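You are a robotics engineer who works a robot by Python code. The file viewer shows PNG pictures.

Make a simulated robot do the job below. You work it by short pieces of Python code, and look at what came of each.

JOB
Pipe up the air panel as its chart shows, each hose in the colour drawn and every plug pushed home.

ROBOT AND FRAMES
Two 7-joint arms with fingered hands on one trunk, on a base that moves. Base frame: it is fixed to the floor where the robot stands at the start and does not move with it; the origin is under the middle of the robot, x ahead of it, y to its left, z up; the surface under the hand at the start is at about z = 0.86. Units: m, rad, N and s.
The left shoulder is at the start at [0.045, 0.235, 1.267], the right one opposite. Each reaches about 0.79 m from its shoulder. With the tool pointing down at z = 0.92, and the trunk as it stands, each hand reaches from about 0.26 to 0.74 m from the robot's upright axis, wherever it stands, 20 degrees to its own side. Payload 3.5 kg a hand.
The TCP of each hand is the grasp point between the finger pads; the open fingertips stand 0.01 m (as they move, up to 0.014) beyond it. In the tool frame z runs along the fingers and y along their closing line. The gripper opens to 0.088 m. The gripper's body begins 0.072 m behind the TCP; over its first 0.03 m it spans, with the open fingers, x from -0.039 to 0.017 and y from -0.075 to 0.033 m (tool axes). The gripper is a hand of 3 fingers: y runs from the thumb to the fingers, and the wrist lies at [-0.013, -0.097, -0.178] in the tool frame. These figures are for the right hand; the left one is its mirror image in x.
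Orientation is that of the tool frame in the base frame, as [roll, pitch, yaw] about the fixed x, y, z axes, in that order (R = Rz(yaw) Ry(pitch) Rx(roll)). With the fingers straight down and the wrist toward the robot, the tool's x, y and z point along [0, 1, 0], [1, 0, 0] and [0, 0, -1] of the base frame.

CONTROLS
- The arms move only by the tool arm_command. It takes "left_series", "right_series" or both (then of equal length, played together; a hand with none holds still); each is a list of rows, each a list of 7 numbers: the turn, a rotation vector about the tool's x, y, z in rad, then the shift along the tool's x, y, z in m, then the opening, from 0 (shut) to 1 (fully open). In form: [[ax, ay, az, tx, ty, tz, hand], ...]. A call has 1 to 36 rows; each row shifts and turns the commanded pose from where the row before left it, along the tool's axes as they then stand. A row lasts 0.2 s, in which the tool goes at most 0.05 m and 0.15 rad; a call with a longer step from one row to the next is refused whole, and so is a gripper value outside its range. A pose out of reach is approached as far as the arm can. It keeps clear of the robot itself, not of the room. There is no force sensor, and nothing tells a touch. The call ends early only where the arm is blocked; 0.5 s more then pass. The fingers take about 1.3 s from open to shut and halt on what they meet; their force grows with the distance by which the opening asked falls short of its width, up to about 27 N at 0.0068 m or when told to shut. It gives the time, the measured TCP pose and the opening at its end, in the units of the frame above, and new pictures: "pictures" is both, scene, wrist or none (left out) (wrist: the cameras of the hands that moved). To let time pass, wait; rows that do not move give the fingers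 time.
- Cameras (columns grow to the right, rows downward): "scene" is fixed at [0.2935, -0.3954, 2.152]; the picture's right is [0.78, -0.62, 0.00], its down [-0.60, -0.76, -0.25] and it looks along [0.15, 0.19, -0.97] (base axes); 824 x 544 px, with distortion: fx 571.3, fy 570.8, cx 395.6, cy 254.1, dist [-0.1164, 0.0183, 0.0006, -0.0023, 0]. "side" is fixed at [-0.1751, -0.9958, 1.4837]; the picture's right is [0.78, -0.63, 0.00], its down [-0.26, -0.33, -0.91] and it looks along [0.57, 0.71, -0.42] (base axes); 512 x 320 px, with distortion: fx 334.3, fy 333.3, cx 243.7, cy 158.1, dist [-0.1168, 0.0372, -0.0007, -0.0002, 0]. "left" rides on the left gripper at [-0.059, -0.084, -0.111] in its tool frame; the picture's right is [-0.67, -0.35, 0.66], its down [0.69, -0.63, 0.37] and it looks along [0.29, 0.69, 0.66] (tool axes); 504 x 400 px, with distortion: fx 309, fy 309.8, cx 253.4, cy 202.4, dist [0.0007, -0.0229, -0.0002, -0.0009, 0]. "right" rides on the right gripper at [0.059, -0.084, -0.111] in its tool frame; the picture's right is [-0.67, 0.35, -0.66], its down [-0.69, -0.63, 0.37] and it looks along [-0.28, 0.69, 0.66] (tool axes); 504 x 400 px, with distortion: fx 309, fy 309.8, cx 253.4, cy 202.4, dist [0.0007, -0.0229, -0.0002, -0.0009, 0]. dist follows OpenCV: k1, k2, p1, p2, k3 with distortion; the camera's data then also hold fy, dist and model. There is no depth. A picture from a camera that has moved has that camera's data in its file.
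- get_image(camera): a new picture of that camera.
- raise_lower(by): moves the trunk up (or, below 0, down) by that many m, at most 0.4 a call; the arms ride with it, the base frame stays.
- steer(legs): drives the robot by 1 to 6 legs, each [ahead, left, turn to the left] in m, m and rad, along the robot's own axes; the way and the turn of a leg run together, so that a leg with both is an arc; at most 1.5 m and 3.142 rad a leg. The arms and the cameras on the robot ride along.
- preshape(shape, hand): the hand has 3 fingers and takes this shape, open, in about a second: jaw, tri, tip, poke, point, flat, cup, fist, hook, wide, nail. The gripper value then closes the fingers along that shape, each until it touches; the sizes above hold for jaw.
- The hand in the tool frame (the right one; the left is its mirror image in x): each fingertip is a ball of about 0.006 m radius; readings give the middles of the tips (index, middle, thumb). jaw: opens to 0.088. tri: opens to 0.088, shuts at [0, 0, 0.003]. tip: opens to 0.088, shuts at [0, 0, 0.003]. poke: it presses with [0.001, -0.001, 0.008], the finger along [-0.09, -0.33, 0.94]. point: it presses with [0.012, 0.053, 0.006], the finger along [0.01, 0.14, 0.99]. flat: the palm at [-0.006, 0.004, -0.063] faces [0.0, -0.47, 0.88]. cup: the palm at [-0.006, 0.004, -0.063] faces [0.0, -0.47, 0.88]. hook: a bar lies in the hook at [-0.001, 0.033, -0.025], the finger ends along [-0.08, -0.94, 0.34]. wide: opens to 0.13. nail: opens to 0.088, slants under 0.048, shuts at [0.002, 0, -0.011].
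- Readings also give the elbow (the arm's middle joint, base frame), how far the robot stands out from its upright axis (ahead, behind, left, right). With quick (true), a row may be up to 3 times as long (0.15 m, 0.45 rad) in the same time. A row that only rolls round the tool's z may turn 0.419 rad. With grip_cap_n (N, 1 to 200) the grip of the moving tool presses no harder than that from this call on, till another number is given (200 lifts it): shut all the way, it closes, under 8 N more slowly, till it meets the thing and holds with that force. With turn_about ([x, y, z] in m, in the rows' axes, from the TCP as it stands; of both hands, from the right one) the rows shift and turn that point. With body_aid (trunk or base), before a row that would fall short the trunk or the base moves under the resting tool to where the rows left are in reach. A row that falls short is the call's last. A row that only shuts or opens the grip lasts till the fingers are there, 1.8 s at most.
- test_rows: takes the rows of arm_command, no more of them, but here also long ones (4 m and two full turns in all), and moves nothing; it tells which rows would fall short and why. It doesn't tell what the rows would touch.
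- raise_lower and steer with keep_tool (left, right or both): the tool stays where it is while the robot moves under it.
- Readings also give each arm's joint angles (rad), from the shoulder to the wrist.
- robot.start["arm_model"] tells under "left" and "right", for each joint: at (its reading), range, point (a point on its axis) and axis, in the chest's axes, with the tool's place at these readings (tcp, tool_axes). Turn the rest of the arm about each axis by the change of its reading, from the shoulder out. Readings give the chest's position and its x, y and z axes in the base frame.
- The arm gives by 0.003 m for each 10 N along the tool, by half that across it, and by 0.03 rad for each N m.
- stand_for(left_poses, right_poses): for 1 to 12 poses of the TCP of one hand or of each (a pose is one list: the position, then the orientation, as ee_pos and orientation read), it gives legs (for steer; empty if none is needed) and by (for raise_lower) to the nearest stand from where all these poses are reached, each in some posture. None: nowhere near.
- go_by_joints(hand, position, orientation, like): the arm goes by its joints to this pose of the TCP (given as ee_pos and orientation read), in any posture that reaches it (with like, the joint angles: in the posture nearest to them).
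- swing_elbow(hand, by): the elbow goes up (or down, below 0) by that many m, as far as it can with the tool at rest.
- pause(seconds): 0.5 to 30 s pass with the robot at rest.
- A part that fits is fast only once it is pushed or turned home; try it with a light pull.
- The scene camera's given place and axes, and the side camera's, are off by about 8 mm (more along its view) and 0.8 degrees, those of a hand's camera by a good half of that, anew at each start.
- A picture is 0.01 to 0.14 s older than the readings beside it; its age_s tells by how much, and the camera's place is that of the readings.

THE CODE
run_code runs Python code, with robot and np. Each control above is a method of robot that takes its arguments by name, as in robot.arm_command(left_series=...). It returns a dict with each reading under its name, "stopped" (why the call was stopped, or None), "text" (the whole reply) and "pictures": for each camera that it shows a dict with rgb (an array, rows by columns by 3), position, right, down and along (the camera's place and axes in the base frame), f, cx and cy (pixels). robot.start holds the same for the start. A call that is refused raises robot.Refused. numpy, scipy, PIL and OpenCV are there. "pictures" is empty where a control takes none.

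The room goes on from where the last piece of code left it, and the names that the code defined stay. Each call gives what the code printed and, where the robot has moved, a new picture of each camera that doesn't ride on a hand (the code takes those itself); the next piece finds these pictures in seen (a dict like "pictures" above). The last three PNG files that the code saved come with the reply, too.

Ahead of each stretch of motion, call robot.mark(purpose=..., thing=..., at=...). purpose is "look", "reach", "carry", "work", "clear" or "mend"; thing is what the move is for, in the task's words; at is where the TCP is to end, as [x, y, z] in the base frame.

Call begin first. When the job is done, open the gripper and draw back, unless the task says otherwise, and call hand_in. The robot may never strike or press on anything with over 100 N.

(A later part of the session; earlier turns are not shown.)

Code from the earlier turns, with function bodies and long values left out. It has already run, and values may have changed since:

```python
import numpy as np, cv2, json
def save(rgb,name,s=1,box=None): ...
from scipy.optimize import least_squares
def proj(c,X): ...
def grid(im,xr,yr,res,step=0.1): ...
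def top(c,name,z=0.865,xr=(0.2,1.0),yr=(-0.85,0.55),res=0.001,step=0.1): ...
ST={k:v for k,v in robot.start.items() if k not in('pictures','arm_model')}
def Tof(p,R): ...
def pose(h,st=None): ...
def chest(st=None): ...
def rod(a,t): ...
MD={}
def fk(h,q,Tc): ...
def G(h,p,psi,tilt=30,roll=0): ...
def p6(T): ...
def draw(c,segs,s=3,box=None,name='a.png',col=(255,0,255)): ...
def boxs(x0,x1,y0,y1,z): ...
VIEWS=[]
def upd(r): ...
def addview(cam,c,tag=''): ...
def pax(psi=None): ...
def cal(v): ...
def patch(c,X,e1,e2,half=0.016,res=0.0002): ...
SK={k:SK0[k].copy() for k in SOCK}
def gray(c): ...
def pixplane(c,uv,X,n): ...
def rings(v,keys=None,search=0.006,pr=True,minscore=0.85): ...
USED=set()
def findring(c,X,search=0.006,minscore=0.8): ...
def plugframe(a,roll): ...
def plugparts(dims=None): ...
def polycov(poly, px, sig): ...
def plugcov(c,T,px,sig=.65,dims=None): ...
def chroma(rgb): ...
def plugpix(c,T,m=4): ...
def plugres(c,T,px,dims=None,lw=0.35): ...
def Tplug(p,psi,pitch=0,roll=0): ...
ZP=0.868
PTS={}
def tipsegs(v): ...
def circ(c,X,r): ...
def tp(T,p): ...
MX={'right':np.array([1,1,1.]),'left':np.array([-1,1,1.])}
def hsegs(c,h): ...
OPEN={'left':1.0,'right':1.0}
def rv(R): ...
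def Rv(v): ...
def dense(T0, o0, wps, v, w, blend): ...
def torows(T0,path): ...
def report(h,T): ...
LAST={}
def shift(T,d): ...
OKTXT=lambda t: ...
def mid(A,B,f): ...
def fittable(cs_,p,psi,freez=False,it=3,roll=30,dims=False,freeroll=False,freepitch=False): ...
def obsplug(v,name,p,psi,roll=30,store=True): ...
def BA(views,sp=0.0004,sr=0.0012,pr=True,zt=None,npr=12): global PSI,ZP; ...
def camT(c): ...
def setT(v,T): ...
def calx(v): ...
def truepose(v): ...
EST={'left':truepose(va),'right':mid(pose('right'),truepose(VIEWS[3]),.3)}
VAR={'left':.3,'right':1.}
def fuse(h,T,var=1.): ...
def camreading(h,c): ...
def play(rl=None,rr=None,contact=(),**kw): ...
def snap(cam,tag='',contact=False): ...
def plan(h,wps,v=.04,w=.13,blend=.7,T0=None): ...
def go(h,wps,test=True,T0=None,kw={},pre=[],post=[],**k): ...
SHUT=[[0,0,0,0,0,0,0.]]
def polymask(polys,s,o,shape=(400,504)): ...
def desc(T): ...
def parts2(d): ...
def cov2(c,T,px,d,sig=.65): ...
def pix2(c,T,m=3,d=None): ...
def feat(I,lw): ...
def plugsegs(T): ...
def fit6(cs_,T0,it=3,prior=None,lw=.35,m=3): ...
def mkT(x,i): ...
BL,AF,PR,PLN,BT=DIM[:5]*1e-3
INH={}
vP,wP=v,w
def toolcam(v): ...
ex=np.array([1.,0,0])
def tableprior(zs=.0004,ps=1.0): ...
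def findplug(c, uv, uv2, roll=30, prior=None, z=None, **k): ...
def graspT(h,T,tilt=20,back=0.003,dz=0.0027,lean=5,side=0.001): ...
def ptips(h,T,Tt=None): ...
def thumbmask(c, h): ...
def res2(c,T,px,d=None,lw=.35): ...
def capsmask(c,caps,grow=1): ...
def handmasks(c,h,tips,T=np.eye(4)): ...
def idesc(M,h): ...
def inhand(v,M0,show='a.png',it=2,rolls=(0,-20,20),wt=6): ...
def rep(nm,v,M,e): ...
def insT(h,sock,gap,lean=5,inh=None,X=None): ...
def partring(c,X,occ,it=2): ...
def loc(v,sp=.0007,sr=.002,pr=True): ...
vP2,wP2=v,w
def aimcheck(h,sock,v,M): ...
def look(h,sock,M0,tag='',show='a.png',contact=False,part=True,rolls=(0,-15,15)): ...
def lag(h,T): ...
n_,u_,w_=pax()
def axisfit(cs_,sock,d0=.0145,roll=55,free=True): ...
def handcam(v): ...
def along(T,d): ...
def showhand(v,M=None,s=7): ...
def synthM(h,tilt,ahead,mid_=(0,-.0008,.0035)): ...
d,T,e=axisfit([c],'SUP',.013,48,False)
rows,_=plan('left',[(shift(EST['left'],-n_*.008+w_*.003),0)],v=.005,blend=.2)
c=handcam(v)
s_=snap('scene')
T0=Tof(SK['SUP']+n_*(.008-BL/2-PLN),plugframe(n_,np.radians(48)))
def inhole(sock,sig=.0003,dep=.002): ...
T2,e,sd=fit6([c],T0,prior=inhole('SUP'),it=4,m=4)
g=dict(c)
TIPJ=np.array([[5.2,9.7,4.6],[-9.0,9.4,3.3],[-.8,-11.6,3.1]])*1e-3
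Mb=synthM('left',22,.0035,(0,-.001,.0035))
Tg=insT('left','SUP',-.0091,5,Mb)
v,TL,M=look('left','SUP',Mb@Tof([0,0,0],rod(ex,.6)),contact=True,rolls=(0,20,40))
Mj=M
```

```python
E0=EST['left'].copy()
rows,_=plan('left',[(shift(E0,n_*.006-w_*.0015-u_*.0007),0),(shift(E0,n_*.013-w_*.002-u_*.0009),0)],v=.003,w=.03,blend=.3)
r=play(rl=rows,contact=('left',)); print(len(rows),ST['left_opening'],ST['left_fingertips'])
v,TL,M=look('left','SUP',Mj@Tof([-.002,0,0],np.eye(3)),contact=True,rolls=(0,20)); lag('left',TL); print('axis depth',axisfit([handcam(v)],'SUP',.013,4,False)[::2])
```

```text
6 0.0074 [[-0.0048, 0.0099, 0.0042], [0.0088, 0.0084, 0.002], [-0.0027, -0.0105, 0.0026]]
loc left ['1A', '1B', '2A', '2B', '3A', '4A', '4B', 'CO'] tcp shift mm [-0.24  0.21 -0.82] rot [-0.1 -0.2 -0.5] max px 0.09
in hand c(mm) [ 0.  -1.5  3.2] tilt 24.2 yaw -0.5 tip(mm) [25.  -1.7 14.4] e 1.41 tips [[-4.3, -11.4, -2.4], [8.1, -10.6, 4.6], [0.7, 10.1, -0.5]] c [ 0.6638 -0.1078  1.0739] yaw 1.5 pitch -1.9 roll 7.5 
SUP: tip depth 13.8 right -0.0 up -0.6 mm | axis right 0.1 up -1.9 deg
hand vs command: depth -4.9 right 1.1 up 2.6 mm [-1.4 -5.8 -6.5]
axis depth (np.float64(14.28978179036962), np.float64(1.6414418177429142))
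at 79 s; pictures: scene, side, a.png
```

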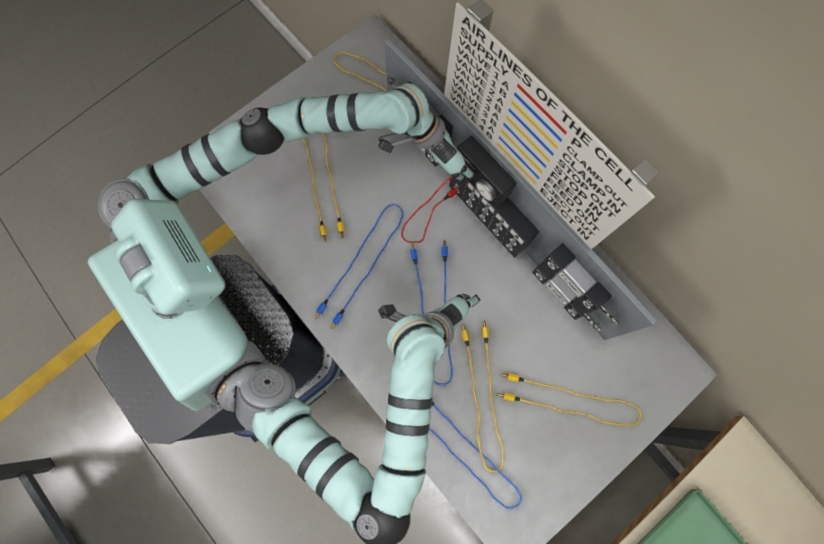

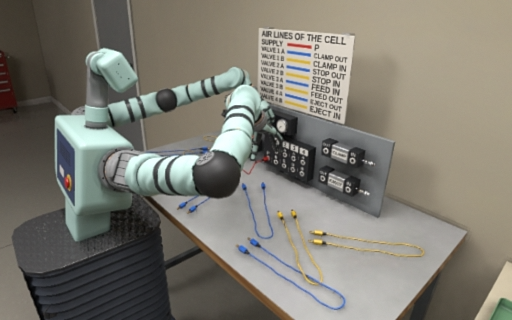

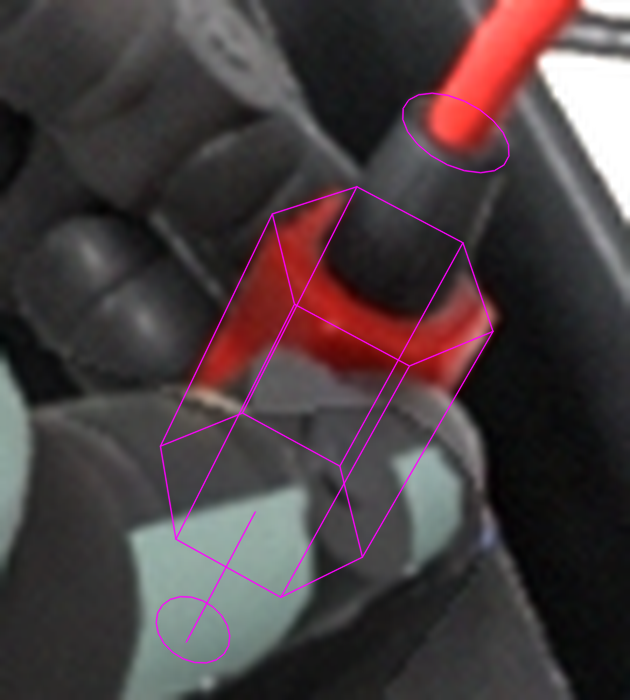

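```python
rows,_=plan('left',[(shift(EST['left'],-n_*.0092+w_*.002+u_*.0009),0)],v=.004,w=.03,blend=.3)
r=play(rl=rows,contact=('left',),grip_cap_n=12)
v,TL,M=look('left','SUP',Mj,contact=True,rolls=(0,20)); lag('left',TL); print('axis depth',axisfit([handcam(v)],'SUP',.014,4,False)[::2])
s_=snap('scene'); top(cal(s_),'b.png',ZP,(.2,.85),(-.5,.5),.0008,.1)
```

```text
loc left ['1A', '1B', '2B', '3A', '4A', '4B', 'CO'] tcp shift mm [-0.59  0.38 -0.46] rot [ 0.8  0.3 -0.5] max px 0.07
in hand c(mm) [ 1.4 -1.2  4.1] tilt 26.4 yaw 5.1 tip(mm) [25.8  1.2 16.2] e 0.87 tips [[-4.8, -11.7, -2.3], [7.3, -9.6, 5.0], [-2.0, 10.2, -0.3]] c [ 0.6632 -0.1074  1.0728] yaw -3.8 pitch -3.4 roll 4.8 
SUP: tip depth 12.7 right 1.9 up -2.0 mm | axis right 5.4 up -3.4 deg
hand vs command: depth 1.7 right -0.6 up 0.2 mm [ 0.8 -8.   0.6]
axis depth (np.float64(14.893642216255106), np.float64(1.5394776940723338))
at 80 s; pictures: scene, side, a.png, b.png
```

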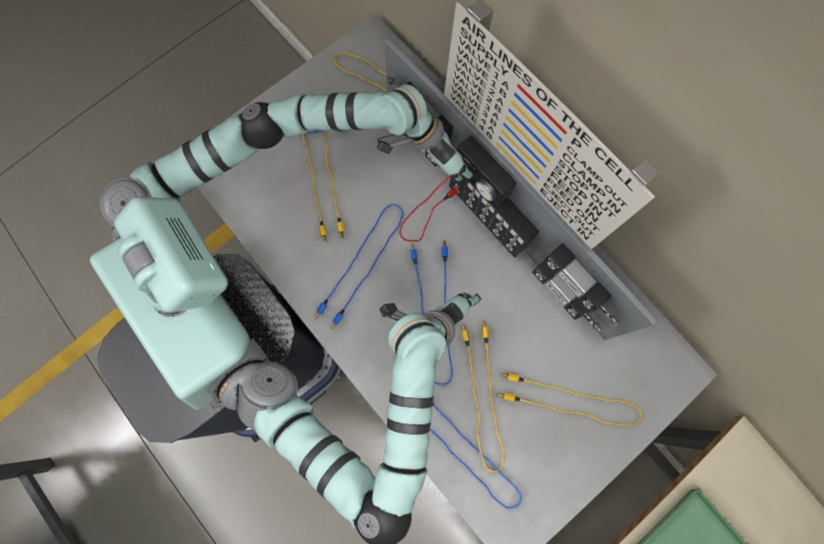

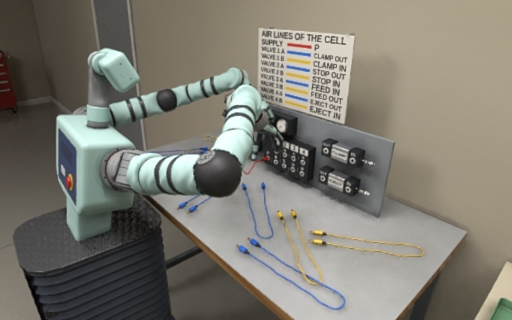

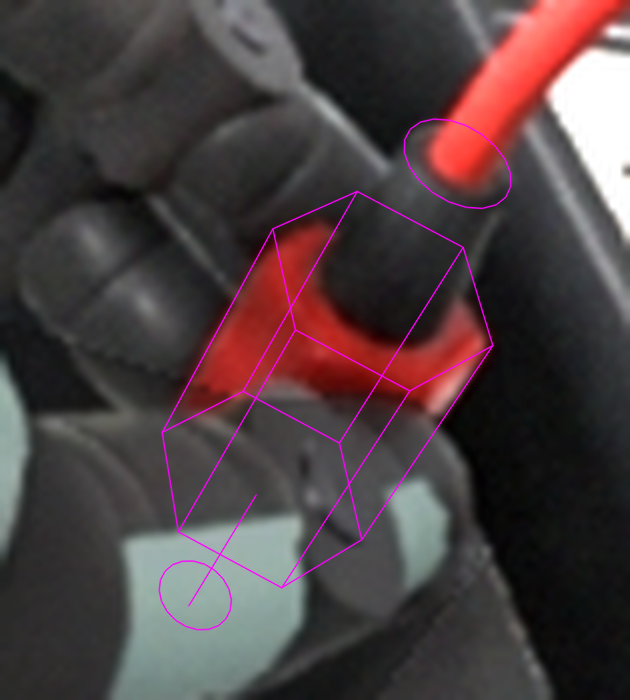

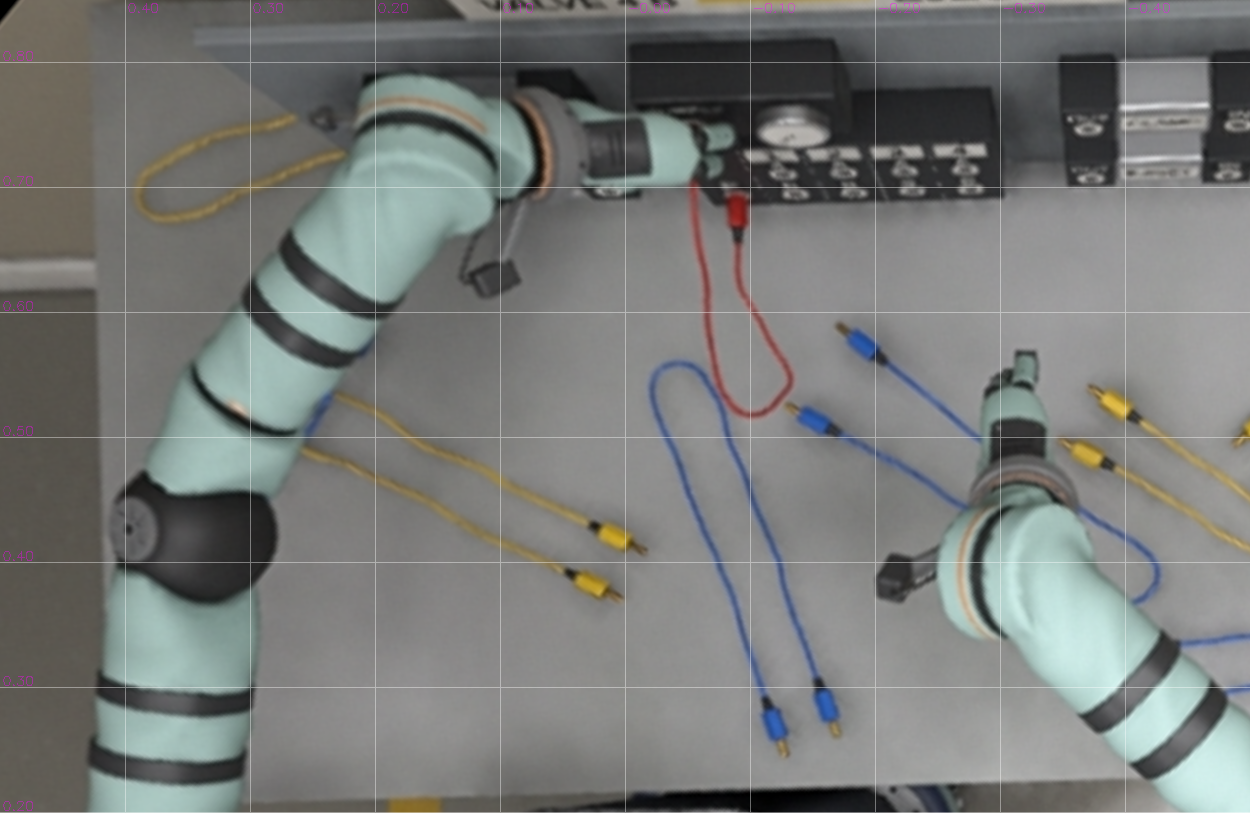

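```python
USED.add('SUP'); TLend=TL
keep=[q for q in VIEWS if (q.get('rings') or q.get('pts')) and (q['tag'] in('start','','pre r1','at r1','pre P','hover nail','hover r2','above SUP','regrip') or q is wP)]
for q in keep:
    if q['tag']=='pre P' and 'P' in q['rings'] and q is vP2: pass
print([(q['cam'],q['tag']) for q in keep])
BA(keep,sp=.0007,sr=.0015); n_,u_,w_=pax()
def scenefit(c,xy,psi,roll=35):
    T0=Tplug(np.array([xy[0],xy[1],ZP]),np.radians(psi),0,np.radians(roll))
    best=None
    for it in range(3):
        px=pix2(c,T0,3); a0=np.arctan2(T0[1,0],T0[0,0]); mk=lambda y:Tplug(T0[:3,3]+[(y[0]-1)*1e-3,(y[1]-1)*1e-3,0],a0+np.radians(2*(y[2]-1)),0,np.radians(roll))
        s=least_squares(lambda y:res2(c,mk(y),px),np.ones(3),diff_step=.05,loss='soft_l1',max_nfev=15); T0=mk(s.x)
    return T0,s.fun.std()
sc=cal(snap('scene'))
PLG={}
for k,xy,ps in(('yL1',(.420,.009),-117),('yL2',(.381,.027),-117),('bM1',(.271,-.12),-165),('bM2',(.285,-.16),-160),('bC1',(.575,-.19),53),('bC2',(.513,-.15),65),('yR1a',(.527,-.39),57),('yR1b',(.487,-.369),63)):
    PLG[k],e=scenefit(sc,xy,ps); print(k,desc(PLG[k]),'%.2f'%e)
def longtest(h,Ts,T0=None):
    T0=EST[h] if T0 is None else T0; rows=torows(T0,[(T,.3) for T in Ts]); t=robot.test_rows(**{h+'_series':rows})['text']; return t.split('\n'+h+' fingertips')[0]
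Mr=synthM('right',24,.002,(0,-.001,.0035))
for k,s in(('yL1','SI'),('yL1','2B'),('yL2','SI'),('yL2','2B')):
    Tg=graspT('right',PLG[k],17); 
    print(k,s,longtest('right',[shift(Tg,[0,0,.04]),Tg,shift(Tg,[0,0,.05]),insT('right',s,.03,5,Mr),insT('right',s,-.024,5,Mr)]))
```

```text
[('left', 'start'), ('right', 'start'), ('left', ''), ('right', ''), ('scene', ''), ('side', ''), ('left', 'pre r1'), ('left', 'at r1'), ('left', 'pre P'), ('right', 'obs P'), ('left', 'hover nail'), ('left', 'pre P'), ('left', 'hover r2'), ('left', 'regrip'), ('left', 'above SUP')]
l [ 0.4 -0.5  5.1  6.9  3.6  5.8] +- [0.5 0.4 0.5 2.1 1.  1.4]
r [ 3.5  1.2  3.1 -1.4 -0.6 -5.4] +- [0.9 0.8 1.  2.2 1.7 1.8]
s [ -2.9  -0.7   0.1   2.1 -13.1   1.4] +- [3.8 3.7 2.4 2.8 2.9 2.5]
d [-0.2  2.2 -0.   4.4  5.9 -4.9] +- [4.1 4.2 3.3 3.1 3.  3.4]
ZP 0.8688 +- 0.0009 psi 1.62 2B [ 0.6795 -0.1919  0.9233] [0.0006 0.0005 0.0007] rms 0.38613112103688274
right  0.03 0.11 [ 0.6 -0.9  0.1  0.9  0.4  0.7]
scene  0.37 1.07 None
side  0.17 0.50 None
left pre r1 0.04 0.06 [-0.2  0.2  0.1 -0.2 -0.2  0. ]
left at r1 0.03 0.05 [-0.3  0.7 -0.3 -0.4 -0.1  0.1]
left pre P 0.01 0.03 [ 0.1  0.5 -0.  -0.4  0.4  0.4]
right obs P 0.02 0.05 [-0.1  0.3  0.5 -0.5  0.  -0. ]
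left hover nail 0.01 0.01 [ 0.3 -0.3 -0.   0.2  0.2  0.1]
left pre P 0.02 0.05 [-0.3 -0.2 -0.1  0.5  0.6  1.1]
left hover r2 0.00 0.00 [-0.  -0.1 -0.1  0.1 -0.   0. ]
left regrip 0.03 0.06 [ 0.3  0.1  0.  -0.3 -0.3 -0.9]
left above SUP 0.04 0.10 [-0.1 -0.2  0.2  0.2 -0.2 -0.3]
yL1 c [0.4206 0.0079 0.8688] yaw -116.7 pitch 0.0 roll 35.0 tip [ 0.4083 -0.0165  0.8688] 0.46
yL2 c [0.3826 0.0268 0.8688] yaw -116.4 pitch 0.0 roll 35.0 tip [0.3705 0.0023 0.8688] 0.43
bM1 c [ 0.2703 -0.1196  0.8688] yaw -159.9 pitch 0.0 roll 35.0 tip [ 0.2447 -0.129   0.8688] 0.39
bM2 c [ 0.2854 -0.161   0.8688] yaw -160.1 pitch 0.0 roll 35.0 tip [ 0.2597 -0.1703  0.8688] 0.39
bC1 c [ 0.5743 -0.1904  0.8688] yaw 52.0 pitch 0.0 roll 35.0 tip [ 0.5911 -0.1689  0.8688] 0.35
bC2 c [ 0.5138 -0.1514  0.8688] yaw 62.1 pitch 0.0 roll 35.0 tip [ 0.5266 -0.1272  0.8688] 0.57
yR1a c [ 0.5266 -0.3926  0.8688] yaw 56.6 pitch 0.0 roll 35.0 tip [ 0.5416 -0.3698  0.8688] 0.47
yR1b c [ 0.4872 -0.3704  0.8688] yaw 63.2 pitch 0.0 roll 35.0 tip [ 0.4996 -0.346   0.8688] 0.45
yL1 SI right hand would fall short: row 4, 5 (row 4: joint 7 at its end (1 is at the shoulder); short by 0.024 m and 0.227 rad; another posture of the arm reaches the last pose; with body_aid the robot looks for a place from which the rows are in reach)
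yL1 2B every row is in reach
yL2 SI right hand would fall short: row 4, 5 (row 4: joint 7 at its end (1 is at the shoulder); short by 0.026 m and 0.227 rad; another posture of the arm reaches the last pose; with body_aid the robot looks for a place from which the rows are in reach)
yL2 2B every row is in reach
at 80 s; pictures: scene, side
```

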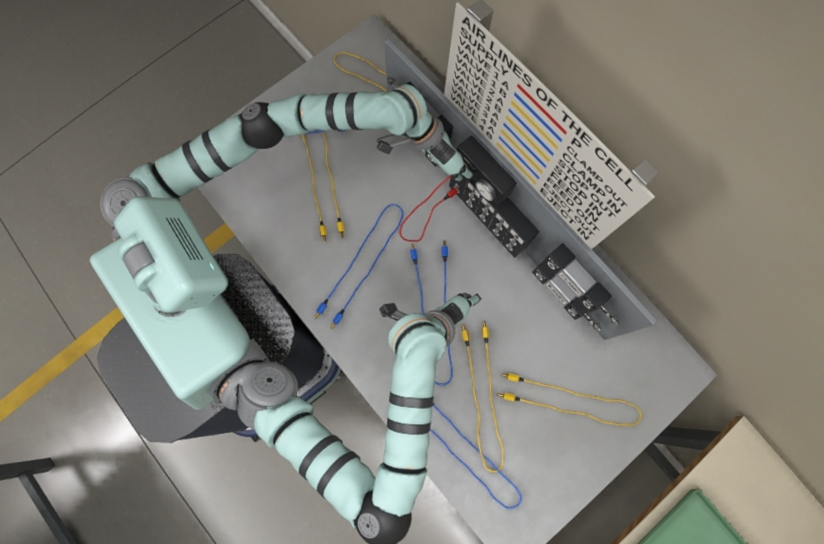

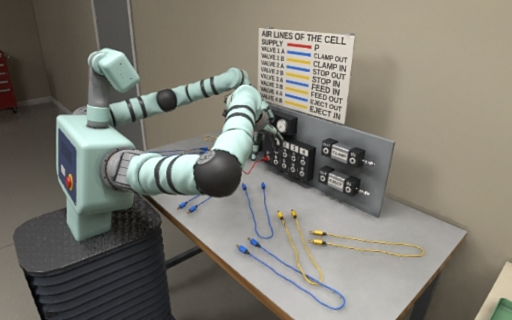

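```python
def jac(h,q,Tc):
    T,pts,axs=fk(h,q,Tc); return T,np.vstack([np.cross(axs,T[:3,3]-pts).T,axs.T]),pts
def ikstep(h,q,Tt,Tc,n=25,qn=None,kn=.03,lim=True):
    rg=MD[h]['rg']
    for i in range(n):
        T,J,pts=jac(h,q,Tc); e=np.r_[Tt[:3,3]-T[:3,3],rv(Tt[:3,:3]@T[:3,:3].T)*.3]; J=J*np.r_[1,1,1,.3,.3,.3][:,None]
        Ji=J.T@np.linalg.inv(J@J.T+1e-4*np.eye(6)); dq=Ji@e
        if qn is not None:
            g=(qn-q)*np.r_[1,1,1,0,0,0,0]; dq+=(np.eye(7)-Ji@J)@g*kn
        dq*=min(1,.3/np.abs(dq).max()); q=q+dq
        if lim: q=np.clip(q,rg[:,0],rg[:,1])
        if np.abs(e).max()<2e-4 and i>2: break
    return q,np.linalg.norm(e),pts
def basechest(x=0,y=0,yaw=0,Tc=None):
    Tc=CH0 if Tc is None else Tc; return Tof([x,y,0],rod(np.array([0,0,1.]),yaw))@Tc
CH0=chest()
QN=np.array([1.7,.8,-1.2,1.5,0,0,0])
def simpath(h,q,Ts,Tc,T0=None):
    T0=fk(h,q,Tc)[0] if T0 is None else T0; out=[]
    for Tt in Ts:
        n=int(max(np.linalg.norm(Tt[:3,3]-T0[:3,3])/.04,np.linalg.norm(rv(T0[:3,:3].T@Tt[:3,:3]))/.13))+1; worst=0
        for f in np.arange(1,n+1)/n: q,e,pts=ikstep(h,q,mid(T0,Tt,f),Tc,10,QN); worst=max(worst,e)
        out.append((q,worst,pts[3])); T0=Tt
    return out
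qR=np.array(ST['right_joint angles']); 
q2,e,_=ikstep('right',np.array([*qR[:4],1.5,-1.6,1.2]),EST['right'],CH0,100,qR); print('other branch',q2,e)
Tg=graspT('right',PLG['yL1'],17)
for nm,q in(('now',qR),('flip',q2)):
    print(nm)
    for lab,Ts,Tc in(('yL>SI',[Tg,insT('right','SI',-.02,5,Mr)],CH0),('yL>2B',[Tg,insT('right','2B',-.02,5,Mr)],CH0),('yL>SI lean20',[Tg,insT('right','SI',-.02,20,Mr)],CH0),('yL>SI y+.1',[Tg,insT('right','SI',-.02,5,Mr)],basechest(0,.1)),
       ('bM',[graspT('right',PLG['bM1'],17),insT('right','2A',-.02,5,Mr)],CH0),
       ('yR1',[G('right',[.5,-.33,.95],0,17),graspT('right',PLG['yR1a'],17),insT('right','4B',-.02,5,Mr)],basechest(0.02,-.25)),
       ('bR',[G('right',[.45,-.4,.95],0,17),G('right',[.328,-.42,.872],92,17,5),insT('right','EO',-.02,5,Mr)],basechest(0.02,-.25)),
       ('yR2',[G('right',[.45,-.45,.95],20,17),G('right',[.507,-.506,.872],130,17,5),insT('right','CI',-.02,5,Mr)],basechest(0.02,-.3))):
        o=simpath('right',q,Ts,Tc); print(' ',lab,' | '.join('%s e%.3f ez%.2f'%(np.round(a,1),b,c[2]) for a,b,c in o[-2:]))
```

```text
other branch [ 1.217   1.8367 -0.5549  2.1651  2.0486 -1.5552  1.2714] 5.627386383602586e-07
now
  yL>SI [ 1.9  0.3 -1.6  1.8 -2.9  2.5 -1.9] e0.005 ez1.13 | [ 1.8  0.3 -1.3  0.8 -1.4  0.9 -3. ] e0.442 ez1.11
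  yL>2B [ 1.9  0.3 -1.6  1.8 -2.9  2.5 -1.9] e0.005 ez1.13 | [ 1.5  0.8 -1.   0.8 -1.4  1.3 -3. ] e0.627 ez1.08
  yL>SI lean20 [ 1.9  0.3 -1.6  1.8 -2.9  2.5 -1.9] e0.005 ez1.13 | [ 1.6  0.4 -1.   0.9 -1.4  0.8 -3. ] e0.459 ez1.06
  yL>SI y+.1 [ 1.9  0.6 -1.7  2.1 -2.9  2.4 -1.8] e0.010 ez1.15 | [ 1.7  0.6 -1.2  1.  -1.4  1.  -3. ] e0.458 ez1.11
  bM [ 1.7  0.5 -1.5  2.3 -2.6  2.9 -1.1] e0.025 ez1.09 | [ 1.6  0.9 -1.   0.8 -1.4  1.4 -3. ] e0.621 ez1.11
  yR1 [ 1.4  0.8 -1.1  1.  -1.5  1.9 -2.1] e0.842 ez1.04 | [ 1.5  0.7 -1.1  1.3 -1.7  1.   1.9] e0.049 ez1.07
  bR [ 1.4  0.8 -1.2  1.7 -1.6  2.  -3. ] e0.874 ez1.04 | [ 1.5  0.8 -1.   1.1 -1.6  1.2 -3. ] e0.810 ez1.09
  yR2 [ 1.8  0.8 -1.7  1.2 -2.   2.5 -1. ] e0.892 ez1.13 | [ 1.5  0.9 -0.7  1.2 -1.8  1.6  1.5] e0.000 ez1.10
flip
  yL>SI [ 2.1  0.3 -1.8  1.8  2.2 -2.2  3. ] e0.015 ez1.18 | [ 1.7  0.4 -1.1  0.9  1.9 -1.  -0.7] e0.000 ez1.08
  yL>2B [ 2.1  0.3 -1.8  1.8  2.2 -2.2  3. ] e0.015 ez1.18 | [ 1.5  1.  -1.1  1.2  2.4 -1.1 -1.1] e0.000 ez1.09
  yL>SI lean20 [ 2.1  0.3 -1.8  1.8  2.2 -2.2  3. ] e0.015 ez1.18 | [ 1.6  0.5 -1.2  1.   2.2 -0.7 -0.9] e0.000 ez1.07
  yL>SI y+.1 [ 2.   0.6 -1.8  2.1  2.  -2.2  3. ] e0.026 ez1.18 | [ 1.6  0.7 -1.1  1.2  2.1 -1.  -0.7] e0.000 ez1.09
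  bM [ 2.7  0.1 -2.3  2.2  2.7 -1.1  3. ] e0.047 ez1.31 | [ 1.6  1.1 -1.3  1.2  2.6 -1.1 -1.2] e0.015 ez1.13
  yR1 [ 1.3  1.  -1.1  1.4  2.8 -1.8 -1.4] e0.000 ez1.05 | [ 1.6  0.8 -1.3  1.3  2.1 -0.9 -0.8] e0.000 ez1.10
  bR [ 1.4  1.2 -1.3  2.1  2.8 -1.8 -1.6] e0.000 ez1.09 | [ 1.6  1.  -1.3  1.3  2.4 -0.9 -1. ] e0.000 ez1.12
  yR2 [ 1.8  0.8 -1.8  1.2  2.9 -2.4 -2.3] e0.125 ez1.15 | [ 1.6  1.  -0.9  1.2  2.4 -1.4 -0.8] e0.754 ez1.13
at 80 s; pictures: none, as the robot has not moved
```

```python
def selfmotion(h,q,Tt,Tc,step=.08,n=45):
    q,e,_=ikstep(h,q,Tt,Tc,80,None,lim=False)
    if e>2e-3: return []
    out=[]
    for sgn in(1,-1):
        qq=q.copy(); prev=None
        for i in range(n):
            T,J,pts=jac(h,qq,Tc); nv=np.linalg.svd(J)[2][-1]
            nv=nv*sgn if prev is None else nv*np.sign(nv@prev); prev=nv
            out.append((qq.copy(),pts[3].copy())); qq,e,_=ikstep(h,qq+step*nv,Tt,Tc,4,None,lim=False)
            if e>2e-3: break
    return out
def margin(h,q): rg=MD[h]['rg']; return np.minimum(q-rg[:,0],rg[:,1]-q).min()
def best(h,Tt,Tc,psi,show=True,lab='',q0=None):
    k=psi if h=='left' else -psi
    q0=np.array([1.7,.7,-1.3,1.5,2.,-1.7,np.clip(-.4+np.radians(k)*1.3,-2.5,3.2)]) if q0 is None else q0
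    o=[(margin(h,q),q,e) for q,e in selfmotion(h,q0,Tt,Tc) if q[5]<0 and e[2]>1.0]
    if not o: 
        if show: print(lab,h,'none')
        return None
    m=max(o,key=lambda t:t[0]); ok=[t[2][2] for t in o if t[0]>.05]
    if show: print(lab,h,'margin %.2f'%m[0],np.round(m[1],2),'elbow',np.round(m[2],2),'ok elbow z %.2f..%.2f'%(min(ok),max(ok)) if ok else '')
    return m
for k,ps in(('yL1',-117),('yL2',-117),('bM1',-160),('bM2',-160)):
    for h in('right','left'):
        for b in((0,0),(0,-.2),(0,.15),(-.12,0)):
            best(h,graspT(h,PLG[k],17),basechest(*b),ps,lab='%s base %s'%(k,b))
```

```text
yL1 base (0, 0) right margin 0.37 [ 2.57  0.02 -2.2   1.75  2.25 -1.35  2.63] elbow [ 0.29 -0.06  1.27] ok elbow z 1.21..1.28
yL1 base (0, -0.2) right margin -0.17 [ 2.05 -0.57 -1.56  0.38  2.05 -2.26  2.5 ] elbow [ 0.24 -0.17  1.08] 
yL1 base (0, 0.15) right margin 0.18 [ 2.52  0.38 -2.38  2.2   1.8  -1.27  2.82] elbow [ 0.32 -0.02  1.3 ] ok elbow z 1.24..1.31
yL1 base (-0.12, 0) right margin 0.55 [ 2.16  0.19 -2.01  1.33  2.04 -1.73  2.45] elbow [ 0.25 -0.13  1.19] ok elbow z 1.03..1.23
yL1 base (0, 0) left margin -0.20 [ 1.63  0.45 -1.34  1.27  3.06 -2.37 -1.6 ] elbow [0.4  0.24 1.07] 
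yL1 base (0, -0.2) left margin -0.17 [ 1.75  1.01 -1.73  1.61  3.03 -2.18 -2.08] elbow [0.35 0.19 1.14] 
yL1 base (0, 0.15) left margin -0.41 [ 1.82 -0.27 -1.25  0.2   3.27 -2.8  -1.53] elbow [0.32 0.18 1.07] 
yL1 base (-0.12, 0) left none
yL2 base (0, 0) right margin 0.32 [ 2.65 -0.05 -2.14  1.78  2.33 -1.35  2.67] elbow [ 0.27 -0.04  1.28] ok elbow z 1.24..1.28
yL2 base (0, -0.2) right margin -0.29 [ 2.13 -0.69 -1.66  0.27  2.23 -2.26  2.51] elbow [ 0.21 -0.15  1.08] 
yL2 base (0, 0.15) right margin 0.15 [ 2.72  0.13 -2.42  2.26  1.87 -0.99  2.84] elbow [0.27 0.06 1.32] ok elbow z 1.30..1.32
yL2 base (-0.12, 0) right margin 0.48 [ 2.28  0.11 -2.08  1.42  2.15 -1.65  2.51] elbow [ 0.23 -0.1   1.21] ok elbow z 1.07..1.24
yL2 base (0, 0) left margin -0.12 [ 1.58  0.57 -1.33  1.53  2.98 -2.23 -1.57] elbow [0.39 0.28 1.07] 
yL2 base (0, -0.2) left margin -0.10 [ 1.79  1.13 -1.81  1.8   2.96 -2.05 -2.14] elbow [0.33 0.21 1.16] 
yL2 base (0, 0.15) left margin -0.10 [ 1.59  0.   -1.07  0.93  2.96 -2.57 -1.3 ] elbow [0.37 0.27 1.03] 
yL2 base (-0.12, 0) left margin -0.49 [ 1.72  0.29 -1.46  0.69  3.35 -2.76 -1.66] elbow [0.27 0.19 1.08] 
bM1 base (0, 0) right margin 0.08 [ 2.82  0.02 -2.31  2.24  2.76 -1.04  2.92] elbow [ 0.24 -0.05  1.32] ok elbow z 1.32..1.32
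bM1 base (0, -0.2) right margin -0.26 [ 2.62 -0.22 -2.    1.47  3.12 -1.79  3.24] elbow [ 0.25 -0.2   1.24] 
bM1 base (0, 0.15) right margin -0.16 [ 2.69  0.21 -2.73  2.58  2.   -0.74  3.15] elbow [0.29 0.03 1.32] 
bM1 base (-0.12, 0) right margin 0.13 [ 2.56  0.19 -2.43  1.9   2.65 -1.35  2.87] elbow [ 0.19 -0.11  1.29] ok elbow z 1.29..1.29
bM1 base (0, 0) left margin -0.27 [ 1.9  -0.09 -1.5   1.23  3.13 -2.43 -1.8 ] elbow [0.35 0.07 1.1 ] 
bM1 base (0, -0.2) left margin 0.01 [ 2.03  0.53 -1.82  2.04  2.85 -1.85 -2.21] elbow [0.39 0.03 1.19] 
bM1 base (0, 0.15) left none
bM1 base (-0.12, 0) left margin -0.72 [ 2.   -0.26 -1.82  0.53  3.58 -2.85 -2.04] elbow [0.2  0.03 1.1 ] 
bM2 base (0, 0) right margin 0.12 [ 2.79  0.06 -2.44  2.32  2.63 -0.94  2.88] elbow [ 0.25 -0.07  1.32] ok elbow z 1.32..1.32
bM2 base (0, -0.2) right margin -0.18 [ 2.64 -0.13 -2.07  1.63  3.04 -1.65  3.16] elbow [ 0.26 -0.22  1.26] 
bM2 base (0, 0.15) right margin -0.25 [ 2.59  0.5  -2.82  2.58  1.81 -0.99  3.24] elbow [ 0.32 -0.06  1.32] 
bM2 base (-0.12, 0) right margin 0.09 [ 2.51  0.31 -2.48  1.95  2.51 -1.35  2.88] elbow [ 0.21 -0.15  1.29] ok elbow z 1.29..1.29
bM2 base (0, 0) left margin -0.42 [ 1.93 -0.27 -1.48  0.87  3.28 -2.66 -1.77] elbow [0.32 0.03 1.09] 
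bM2 base (0, -0.2) left margin -0.06 [ 2.    0.42 -1.75  1.87  2.92 -1.98 -2.15] elbow [0.39 0.   1.17] 
bM2 base (0, 0.15) left none
bM2 base (-0.12, 0) left none
at 80 s; pictures: none, as the robot has not moved
```

```python
EST['left']=shift(TLend,-n_*.0015); VAR['left']=.6
A=shift(EST['left'],[-.008,0,.035])
robot.mark(purpose='clear',thing='red plug in SUPPLY',at=list(A[:3,3]))
r=go('left',[(A,.3)],v=.02,blend=.4,pre=[[0,0,0,0,0,0,.3]])
v=snap('left','after SUP'); rings(v,pr=False); EST['left']=loc(v); VAR['left']=.15; d,T,e=axisfit([handcam(v)],'SUP',.0145,5); print('SUP depth',d,e); g=calx(v); g['rgb']=np.clip(g['rgb']*1.5,0,255); draw(g,plugsegs(T),5,(230,220,400,380),'a.png')
Th=G('left',[.665,.365,.935],78,5,-3)
B=mid(EST['left'],Th,.35); B[:3,3]=[.595,.03,1.09]; C=mid(EST['left'],Th,.8); C[:3,3]=[.61,.29,1.0]
robot.mark(purpose='reach',thing='loop of the yellow hose behind the panel',at=[.675,.368,.87])
r=go('left',[(B,.3),(C,.3),(Th,.3,.7)],v=.045)
v=snap('left','hover loop'); vloop=v; save(v['rgb'],'l.png',2)
```

```text
left at [ 0.6503 -0.1077  1.1107] err mm [0.12 0.45 0.03] mrad [-1.9  1.5 -1. ] open 0.0262 
  q [1.955, 0.33, -0.899, 0.745, 2.018, -1.372, -0.449] elbow [0.3843, 0.1811, 1.1699] chest [0.0361, -0.0009, 1.0959]
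loc left ['1A', '1B', '3A', '3B', '4A', '4B', 'CO'] tcp shift mm [-0.28  0.18  0.01] rot [ 1.1 -0.2 -1.7] max px 0.08
SUP depth 14.429038704396914 1.4095654276215355
left at [0.6633 0.3632 0.9345] err mm [-1.7 -1.8 -0.5] mrad [-0.7  2.2  2.2] open 0.0262 
  q [1.419, 1.318, -1.141, 1.41, 1.655, -1.031, 0.552] elbow [0.2832, 0.4737, 1.1157] chest [0.037, -0.0008, 1.0923]
at 87 s; pictures: scene, side, a.png, l.png
```

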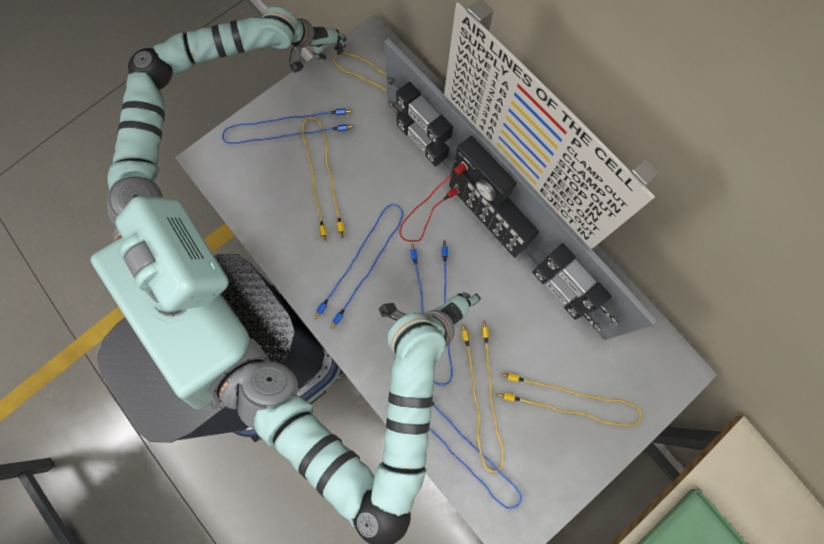

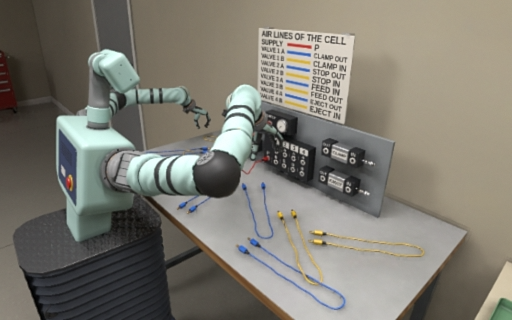

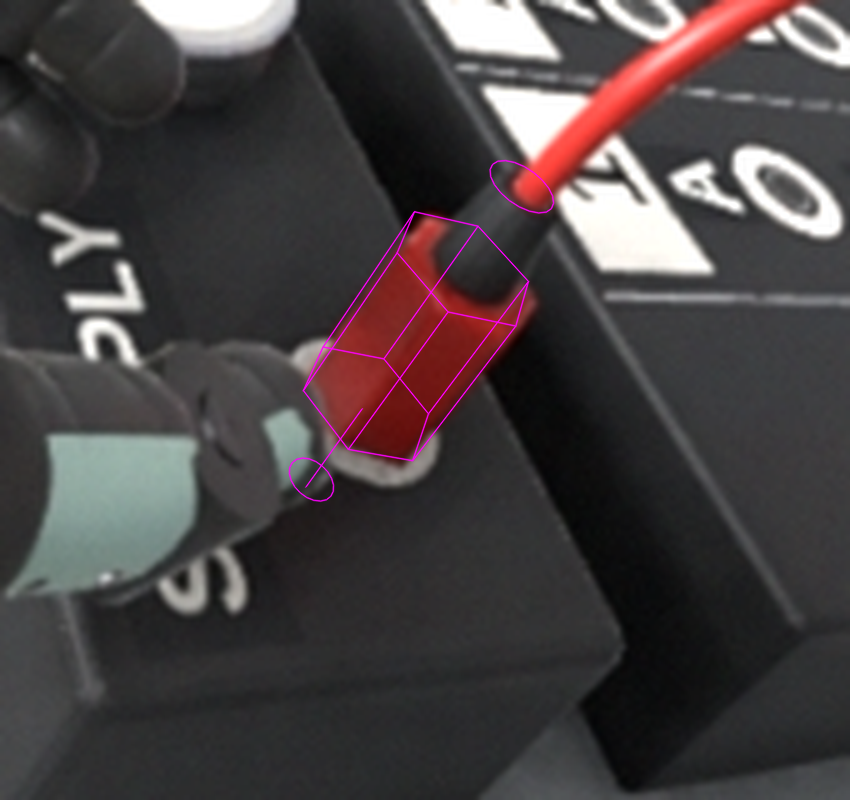

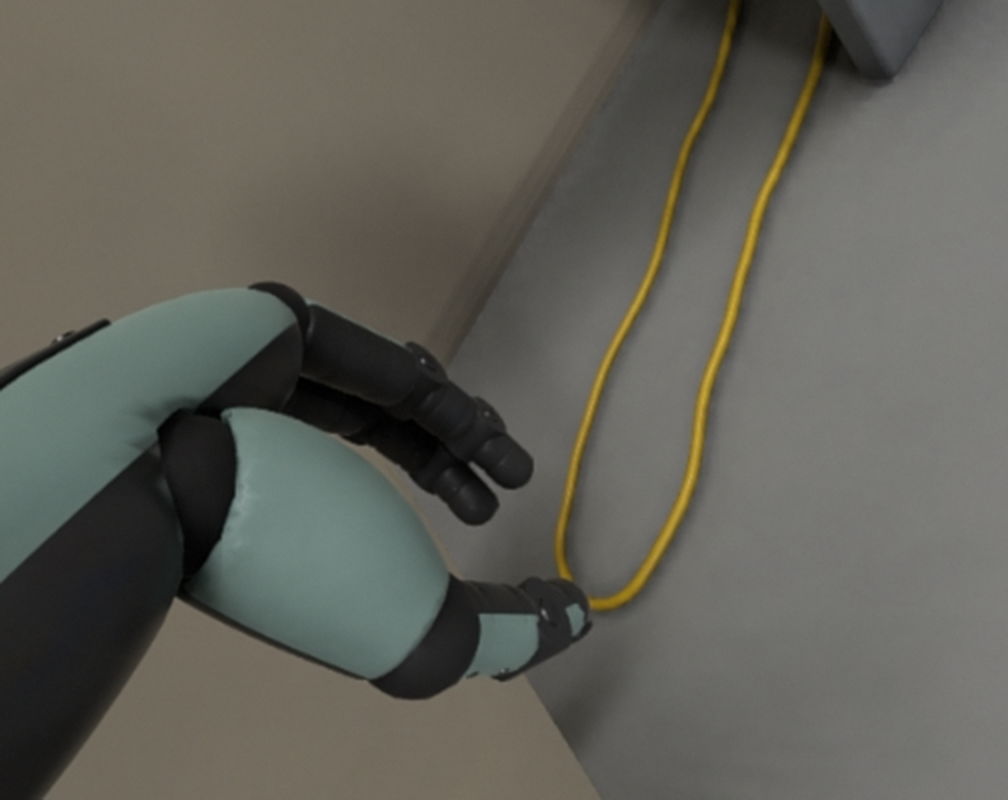

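```python
Tg=graspT('right',PLG['yL1'],17); Th=shift(Tg,[0,0,.05]); CH0=chest()
o=[(margin('right',q),q,e) for q,e in selfmotion('right',np.array([2.4,.1,-2.1,1.75,2.2,-1.5,2.7]),Th,CH0) if q[5]<0]
for m,q,e in sorted(o,key=lambda t:t[2][2])[::4]:
    if m>0: print('%.2f'%m,np.round(q,2),np.round(e,2))
m,qlike,e=min([t for t in o if t[0]>.25],key=lambda t:t[2][2]); print(qlike)
for f in np.linspace(0,1,9):
    q=np.array(ST['right_joint angles'])*(1-f)+qlike*f; T,pts,_=fk('right',q,CH0); print(np.round(T[:3,3],2),np.round(pts[5],2),np.round(pts[3],2))
```

```text
0.15 [ 2.36  0.28 -1.87  1.8   2.26 -1.92  2.85] [ 0.35 -0.14  1.25]
0.21 [ 2.43  0.26 -1.93  1.8   2.26 -1.8   2.79] [ 0.33 -0.13  1.27]
0.27 [ 2.7   0.11 -2.18  1.79  2.35 -1.38  2.53] [ 0.27 -0.08  1.31]
0.21 [ 2.76  0.06 -2.23  1.79  2.4  -1.29  2.46] [ 0.26 -0.06  1.31]
0.15 [ 2.82  0.01 -2.28  1.78  2.45 -1.2   2.38] [ 0.24 -0.05  1.31]
[ 2.4957  0.2292 -1.9934  1.7974  2.2735 -1.6945  2.7261]
[ 0.45 -0.33  1.08] [ 0.36 -0.34  1.26] [ 0.15 -0.52  1.19]
[ 0.45 -0.17  1.1 ] [ 0.39 -0.31  1.24] [ 0.2  -0.51  1.17]
[ 0.45 -0.06  1.18] [ 0.42 -0.25  1.22] [ 0.26 -0.48  1.16]
[0.48 0.01 1.22] [ 0.44 -0.19  1.21] [ 0.31 -0.44  1.16]
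[0.52 0.08 1.19] [ 0.43 -0.11  1.2 ] [ 0.35 -0.38  1.18]
[0.52 0.12 1.1 ] [ 0.42 -0.04  1.18] [ 0.37 -0.32  1.21]
[0.48 0.13 1.  ] [0.39 0.02 1.15] [ 0.37 -0.25  1.24]
[0.45 0.08 0.94] [0.36 0.07 1.12] [ 0.35 -0.18  1.26]
[0.42 0.01 0.92] [0.34 0.1  1.09] [ 0.32 -0.12  1.28]
at 87 s; pictures: none, as the robot has not moved
```

```python
def gojoints(h,T,like):
    p=p6(T); r=upd(robot.go_by_joints(hand=h,position=[float(x) for x in p[:3]],orientation=[float(x) for x in p[3:]],like=[float(x) for x in like]))
    if r['stopped']: print('STOPPED',r['stopped'],r['text'])
    EST[h]=mid(T,pose(h),.5); VAR[h]=.6; report(h,T); return r
robot.mark(purpose='reach',thing='yellow hose plug',at=list(Tg[:3,3]))
r=gojoints('right',Th,qlike); print(r['text'])
v=snap('right','hover yL1'); c=cal(v); c['occ'],_=handmasks(toolcam(v),'right',v['tips'])
Ts=[]
for k in('yL1','yL2'):
    T,e,sd=fit6([c],PLG[k],prior=tableprior(),m=4); print(k,desc(T),'%.2f'%e,sd); Ts.append(T)
draw(c,plugsegs(Ts[0])+plugsegs(Ts[1])+tipsegs(v),2,None,'r.png')
```

```text
right at [0.4228 0.0096 0.9213] err mm [-0.02 -0.54 -0.23] mrad [3.  0.2 3. ] open 0.0878 
  q [2.524, 0.222, -2.016, 1.813, 2.272, -1.646, 2.71] elbow [0.3115, -0.1139, 1.286] chest [0.0367, 0.0026, 1.0947]
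time: 91.9
left_ee_pos: [0.6631, 0.3653, 0.9348]
left_orientation: [3.091, -0.084, 1.368]
left_opening: 0.0262
left_shape: jaw
left_fingertips: [[-0.0053, 0.0197, 0.0032], [0.0087, 0.0186, 0.0031], [0.0, -0.0197, 0.0023]]
left_joint angles: [1.433, 1.319, -1.175, 1.41, 1.658, -1.014, 0.552]
left_elbow: [0.2779, 0.4715, 1.12]
right_ee_pos: [0.4228, 0.0096, 0.9213]
right_orientation: [3.052, 0.293, 1.082]
right_opening: 0.0878
right_shape: jaw
right_fingertips: [[0.0052, 0.0492, 0.0018], [-0.0091, 0.0501, 0.0025], [0.0, -0.0499, 0.0004]]
right_joint angles: [2.524, 0.222, -2.016, 1.813, 2.272, -1.646, 2.71]
right_elbow: [0.3115, -0.1139, 1.286]
trunk travel left (down, up): [-0.175, 0.28]
robot x, y, heading: [0.0033, 0.0025, 0.003]
stands out: [0.715, 0.23, 0.538, 0.303]
chest position: [0.0367, 0.0026, 1.0947]
chest axes: [[0.978, -0.0004, -0.2085], [0.0, 1.0, -0.0018], [0.2085, 0.0018, 0.978]]
yL1 c [0.4198 0.0088 0.8685] yaw -116.0 pitch -0.7 roll 14.2 tip [ 0.4078 -0.0157  0.8682] 0.81 [0.3  0.17 0.49 0.44 0.36 0.15]
yL2 c [0.3819 0.0278 0.8677] yaw -116.4 pitch -0.7 roll 7.0 tip [0.3697 0.0033 0.8673] 0.80 [0.21 0.06 0.31 0.4  0.24 0.08]
at 92 s; pictures: scene, side, r.png
```

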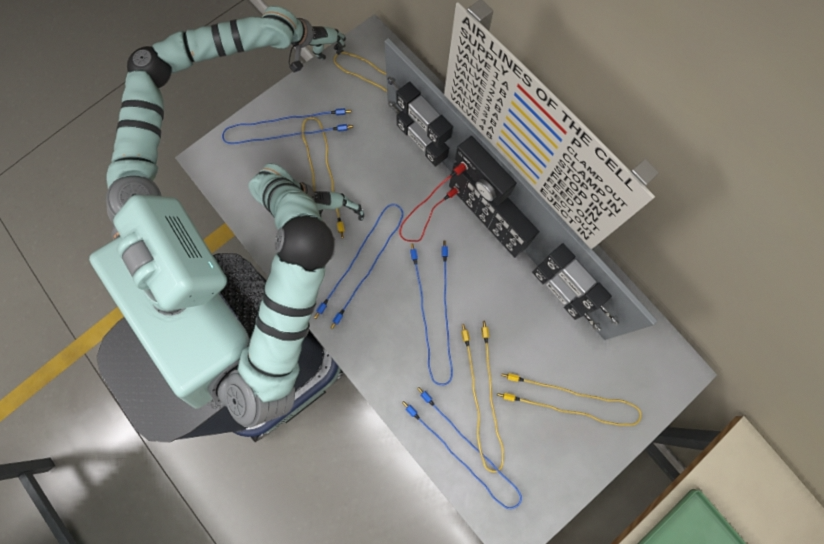

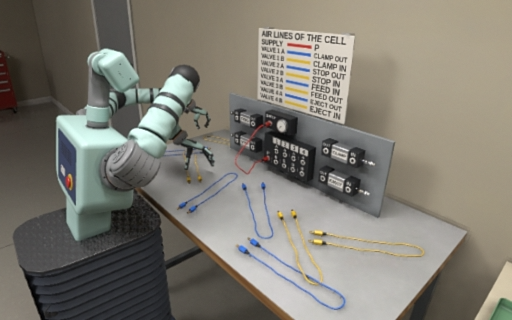

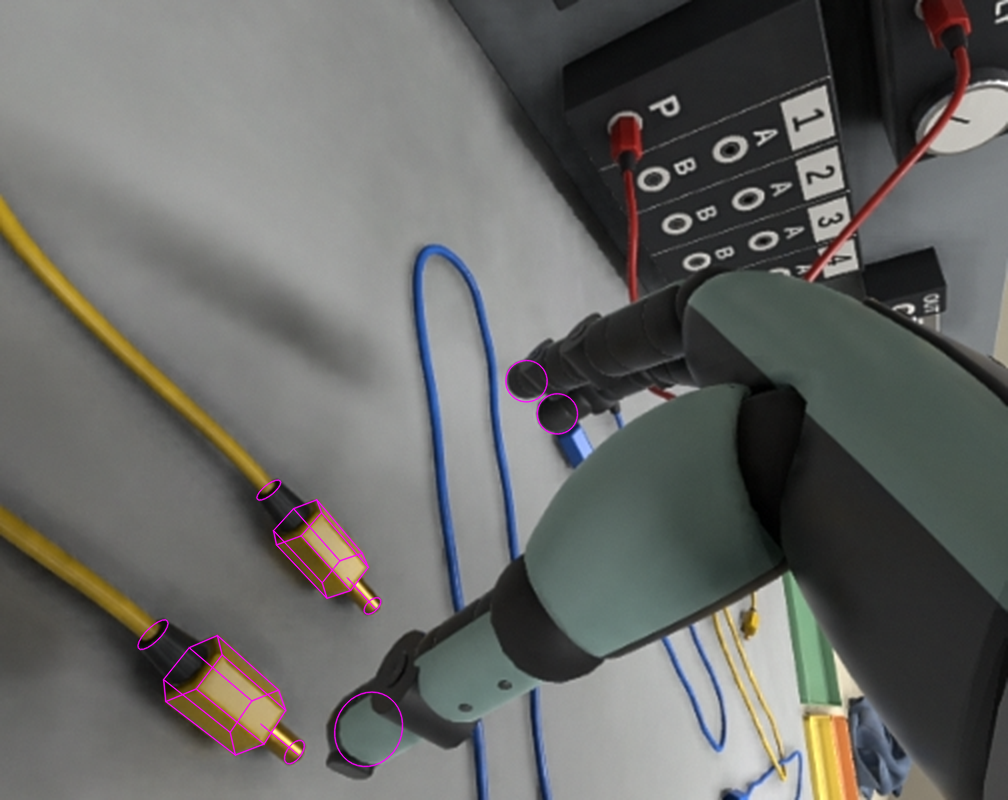

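```python
rings(v,pr=False); print(list(v['rings']))
for k,T in zip(('yL1','yL2'),Ts): v.setdefault('pts',{})[k]=proj(c,T[:3,3])[0]; PTS[k]=T[:3,3].copy()
vsc=[q for q in VIEWS if q['cam']=='scene'][-1]; vsc['pts']={k:proj(sc,PLG[k][:3,3])[0] for k in('yL1','yL2')}
keep+=[v,vsc]; BA(keep,sp=.0007,sr=.0015,npr=2); n_,u_,w_=pax()
def pickat(h,v,T0,tilt=17,back=.0035,dz=.0024,lean=5,op=.27,cap=13,side=.001,behind=0,fit=True,zt=None):
    c=calx(v); c['occ'],_=handmasks(toolcam(v),h,v['tips'])
    if fit: T,e,sd=fit6([c],T0,prior=tableprior(),m=4); print('plug',desc(T),'%.2f'%e); assert e<1.15 and np.linalg.norm(T[:3,3]-T0[:3,3])<.005
    else: T=T0
    if v.get('rings'): EST[h]=truepose(v); VAR[h]=.2
    Tg=graspT(h,T,tilt,back,dz,lean,side); a=T[:3,0]; robot.mark(purpose='reach',thing=LAST.get('thing','hose plug'),at=list(Tg[:3,3]))
    wp=[(shift(Tg,[0,0,.018]-behind*a),op)]+([(shift(Tg,[0,0,.001]-behind*a),op,.5)] if behind else [])+[(Tg,op,.5)]
    go(h,wp,v=.016,blend=.4,post=SHUT,kw=dict(grip_cap_n=cap))
    v1=snap(h,'closed'); v1['tipsread']=v1['tips']; v1['tips']=TIPJ*MX[h]; M0=np.linalg.inv(EST[h])@T; print('lying',idesc(M0,h),ST[h+'_fingertips'])
    M,e,sd=inhand(v1,M0,'a.png'); rep('closed',v1,M,e); INH[h]=M; return v1,M
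LAST['thing']='yellow hose plug'
v1,M1=pickat('right',v,Ts[0])
```

```text
['1A', '1B', '2A', '2B', '3A', '3B']
l [ 0.5 -0.5  5.2  6.6  3.6  5.5] +- [0.5 0.4 0.5 2.  1.  1.3]
r [ 3.9  1.3  3.3 -1.4 -1.3 -5.6] +- [0.7 0.7 0.8 2.  1.4 1.6]
s [ -2.4  -1.   -0.9   1.8 -13.5   1.1] +- [3.7 3.7 2.3 2.8 2.9 2.3]
d [ 0.2  2.4 -0.7  4.4  5.6 -5. ] +- [4.1 4.2 3.2 3.1 3.  3.3]
ZP 0.8685 +- 0.0008 psi 1.65 2B [ 0.6798 -0.1919  0.9231] [0.0005 0.0005 0.0006] rms 0.38098909643205153
right hover yL1 0.02 0.05 [ 0.4 -0.   0.1 -0.1 -0.1  0.7]
scene  0.14 0.24 None
plug c [0.4201 0.0078 0.8685] yaw -116.2 pitch -0.5 roll 14.3 tip [ 0.408  -0.0167  0.8683] 0.81
right at [0.4233 0.011  0.8715] err mm [0.76 0.53 0.57] mrad [ 3.   0.2 -5. ] open 0.0104 
  q [2.335, 0.187, -1.976, 1.782, 2.164, -1.754, 2.848] elbow [0.3472, -0.1147, 1.2352] chest [0.0359, 0.0018, 1.0941]
lying c(mm) [-3.  -1.4  3.3] tilt 17.4 yaw 0.1 tip(mm) [-29.1  -1.3  11.5] [[0.005, 0.0093, 0.0028], [-0.0086, 0.0088, 0.0028], [-0.0011, -0.0128, 0.0013]]
closed c(mm) [-3.  -1.5  3.2] tilt 16.0 yaw 0.1 tip(mm) [-29.3  -1.5  10.7] e 0.82 tips [[-7.5, 11.5, -2.6], [5.8, 10.7, 2.5], [-2.2, -10.0, -1.4]] c [0.42   0.0078 0.8686] yaw -116.3 pitch 1.0 roll 12.7
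at 96 s; pictures: scene, side, a.png
```

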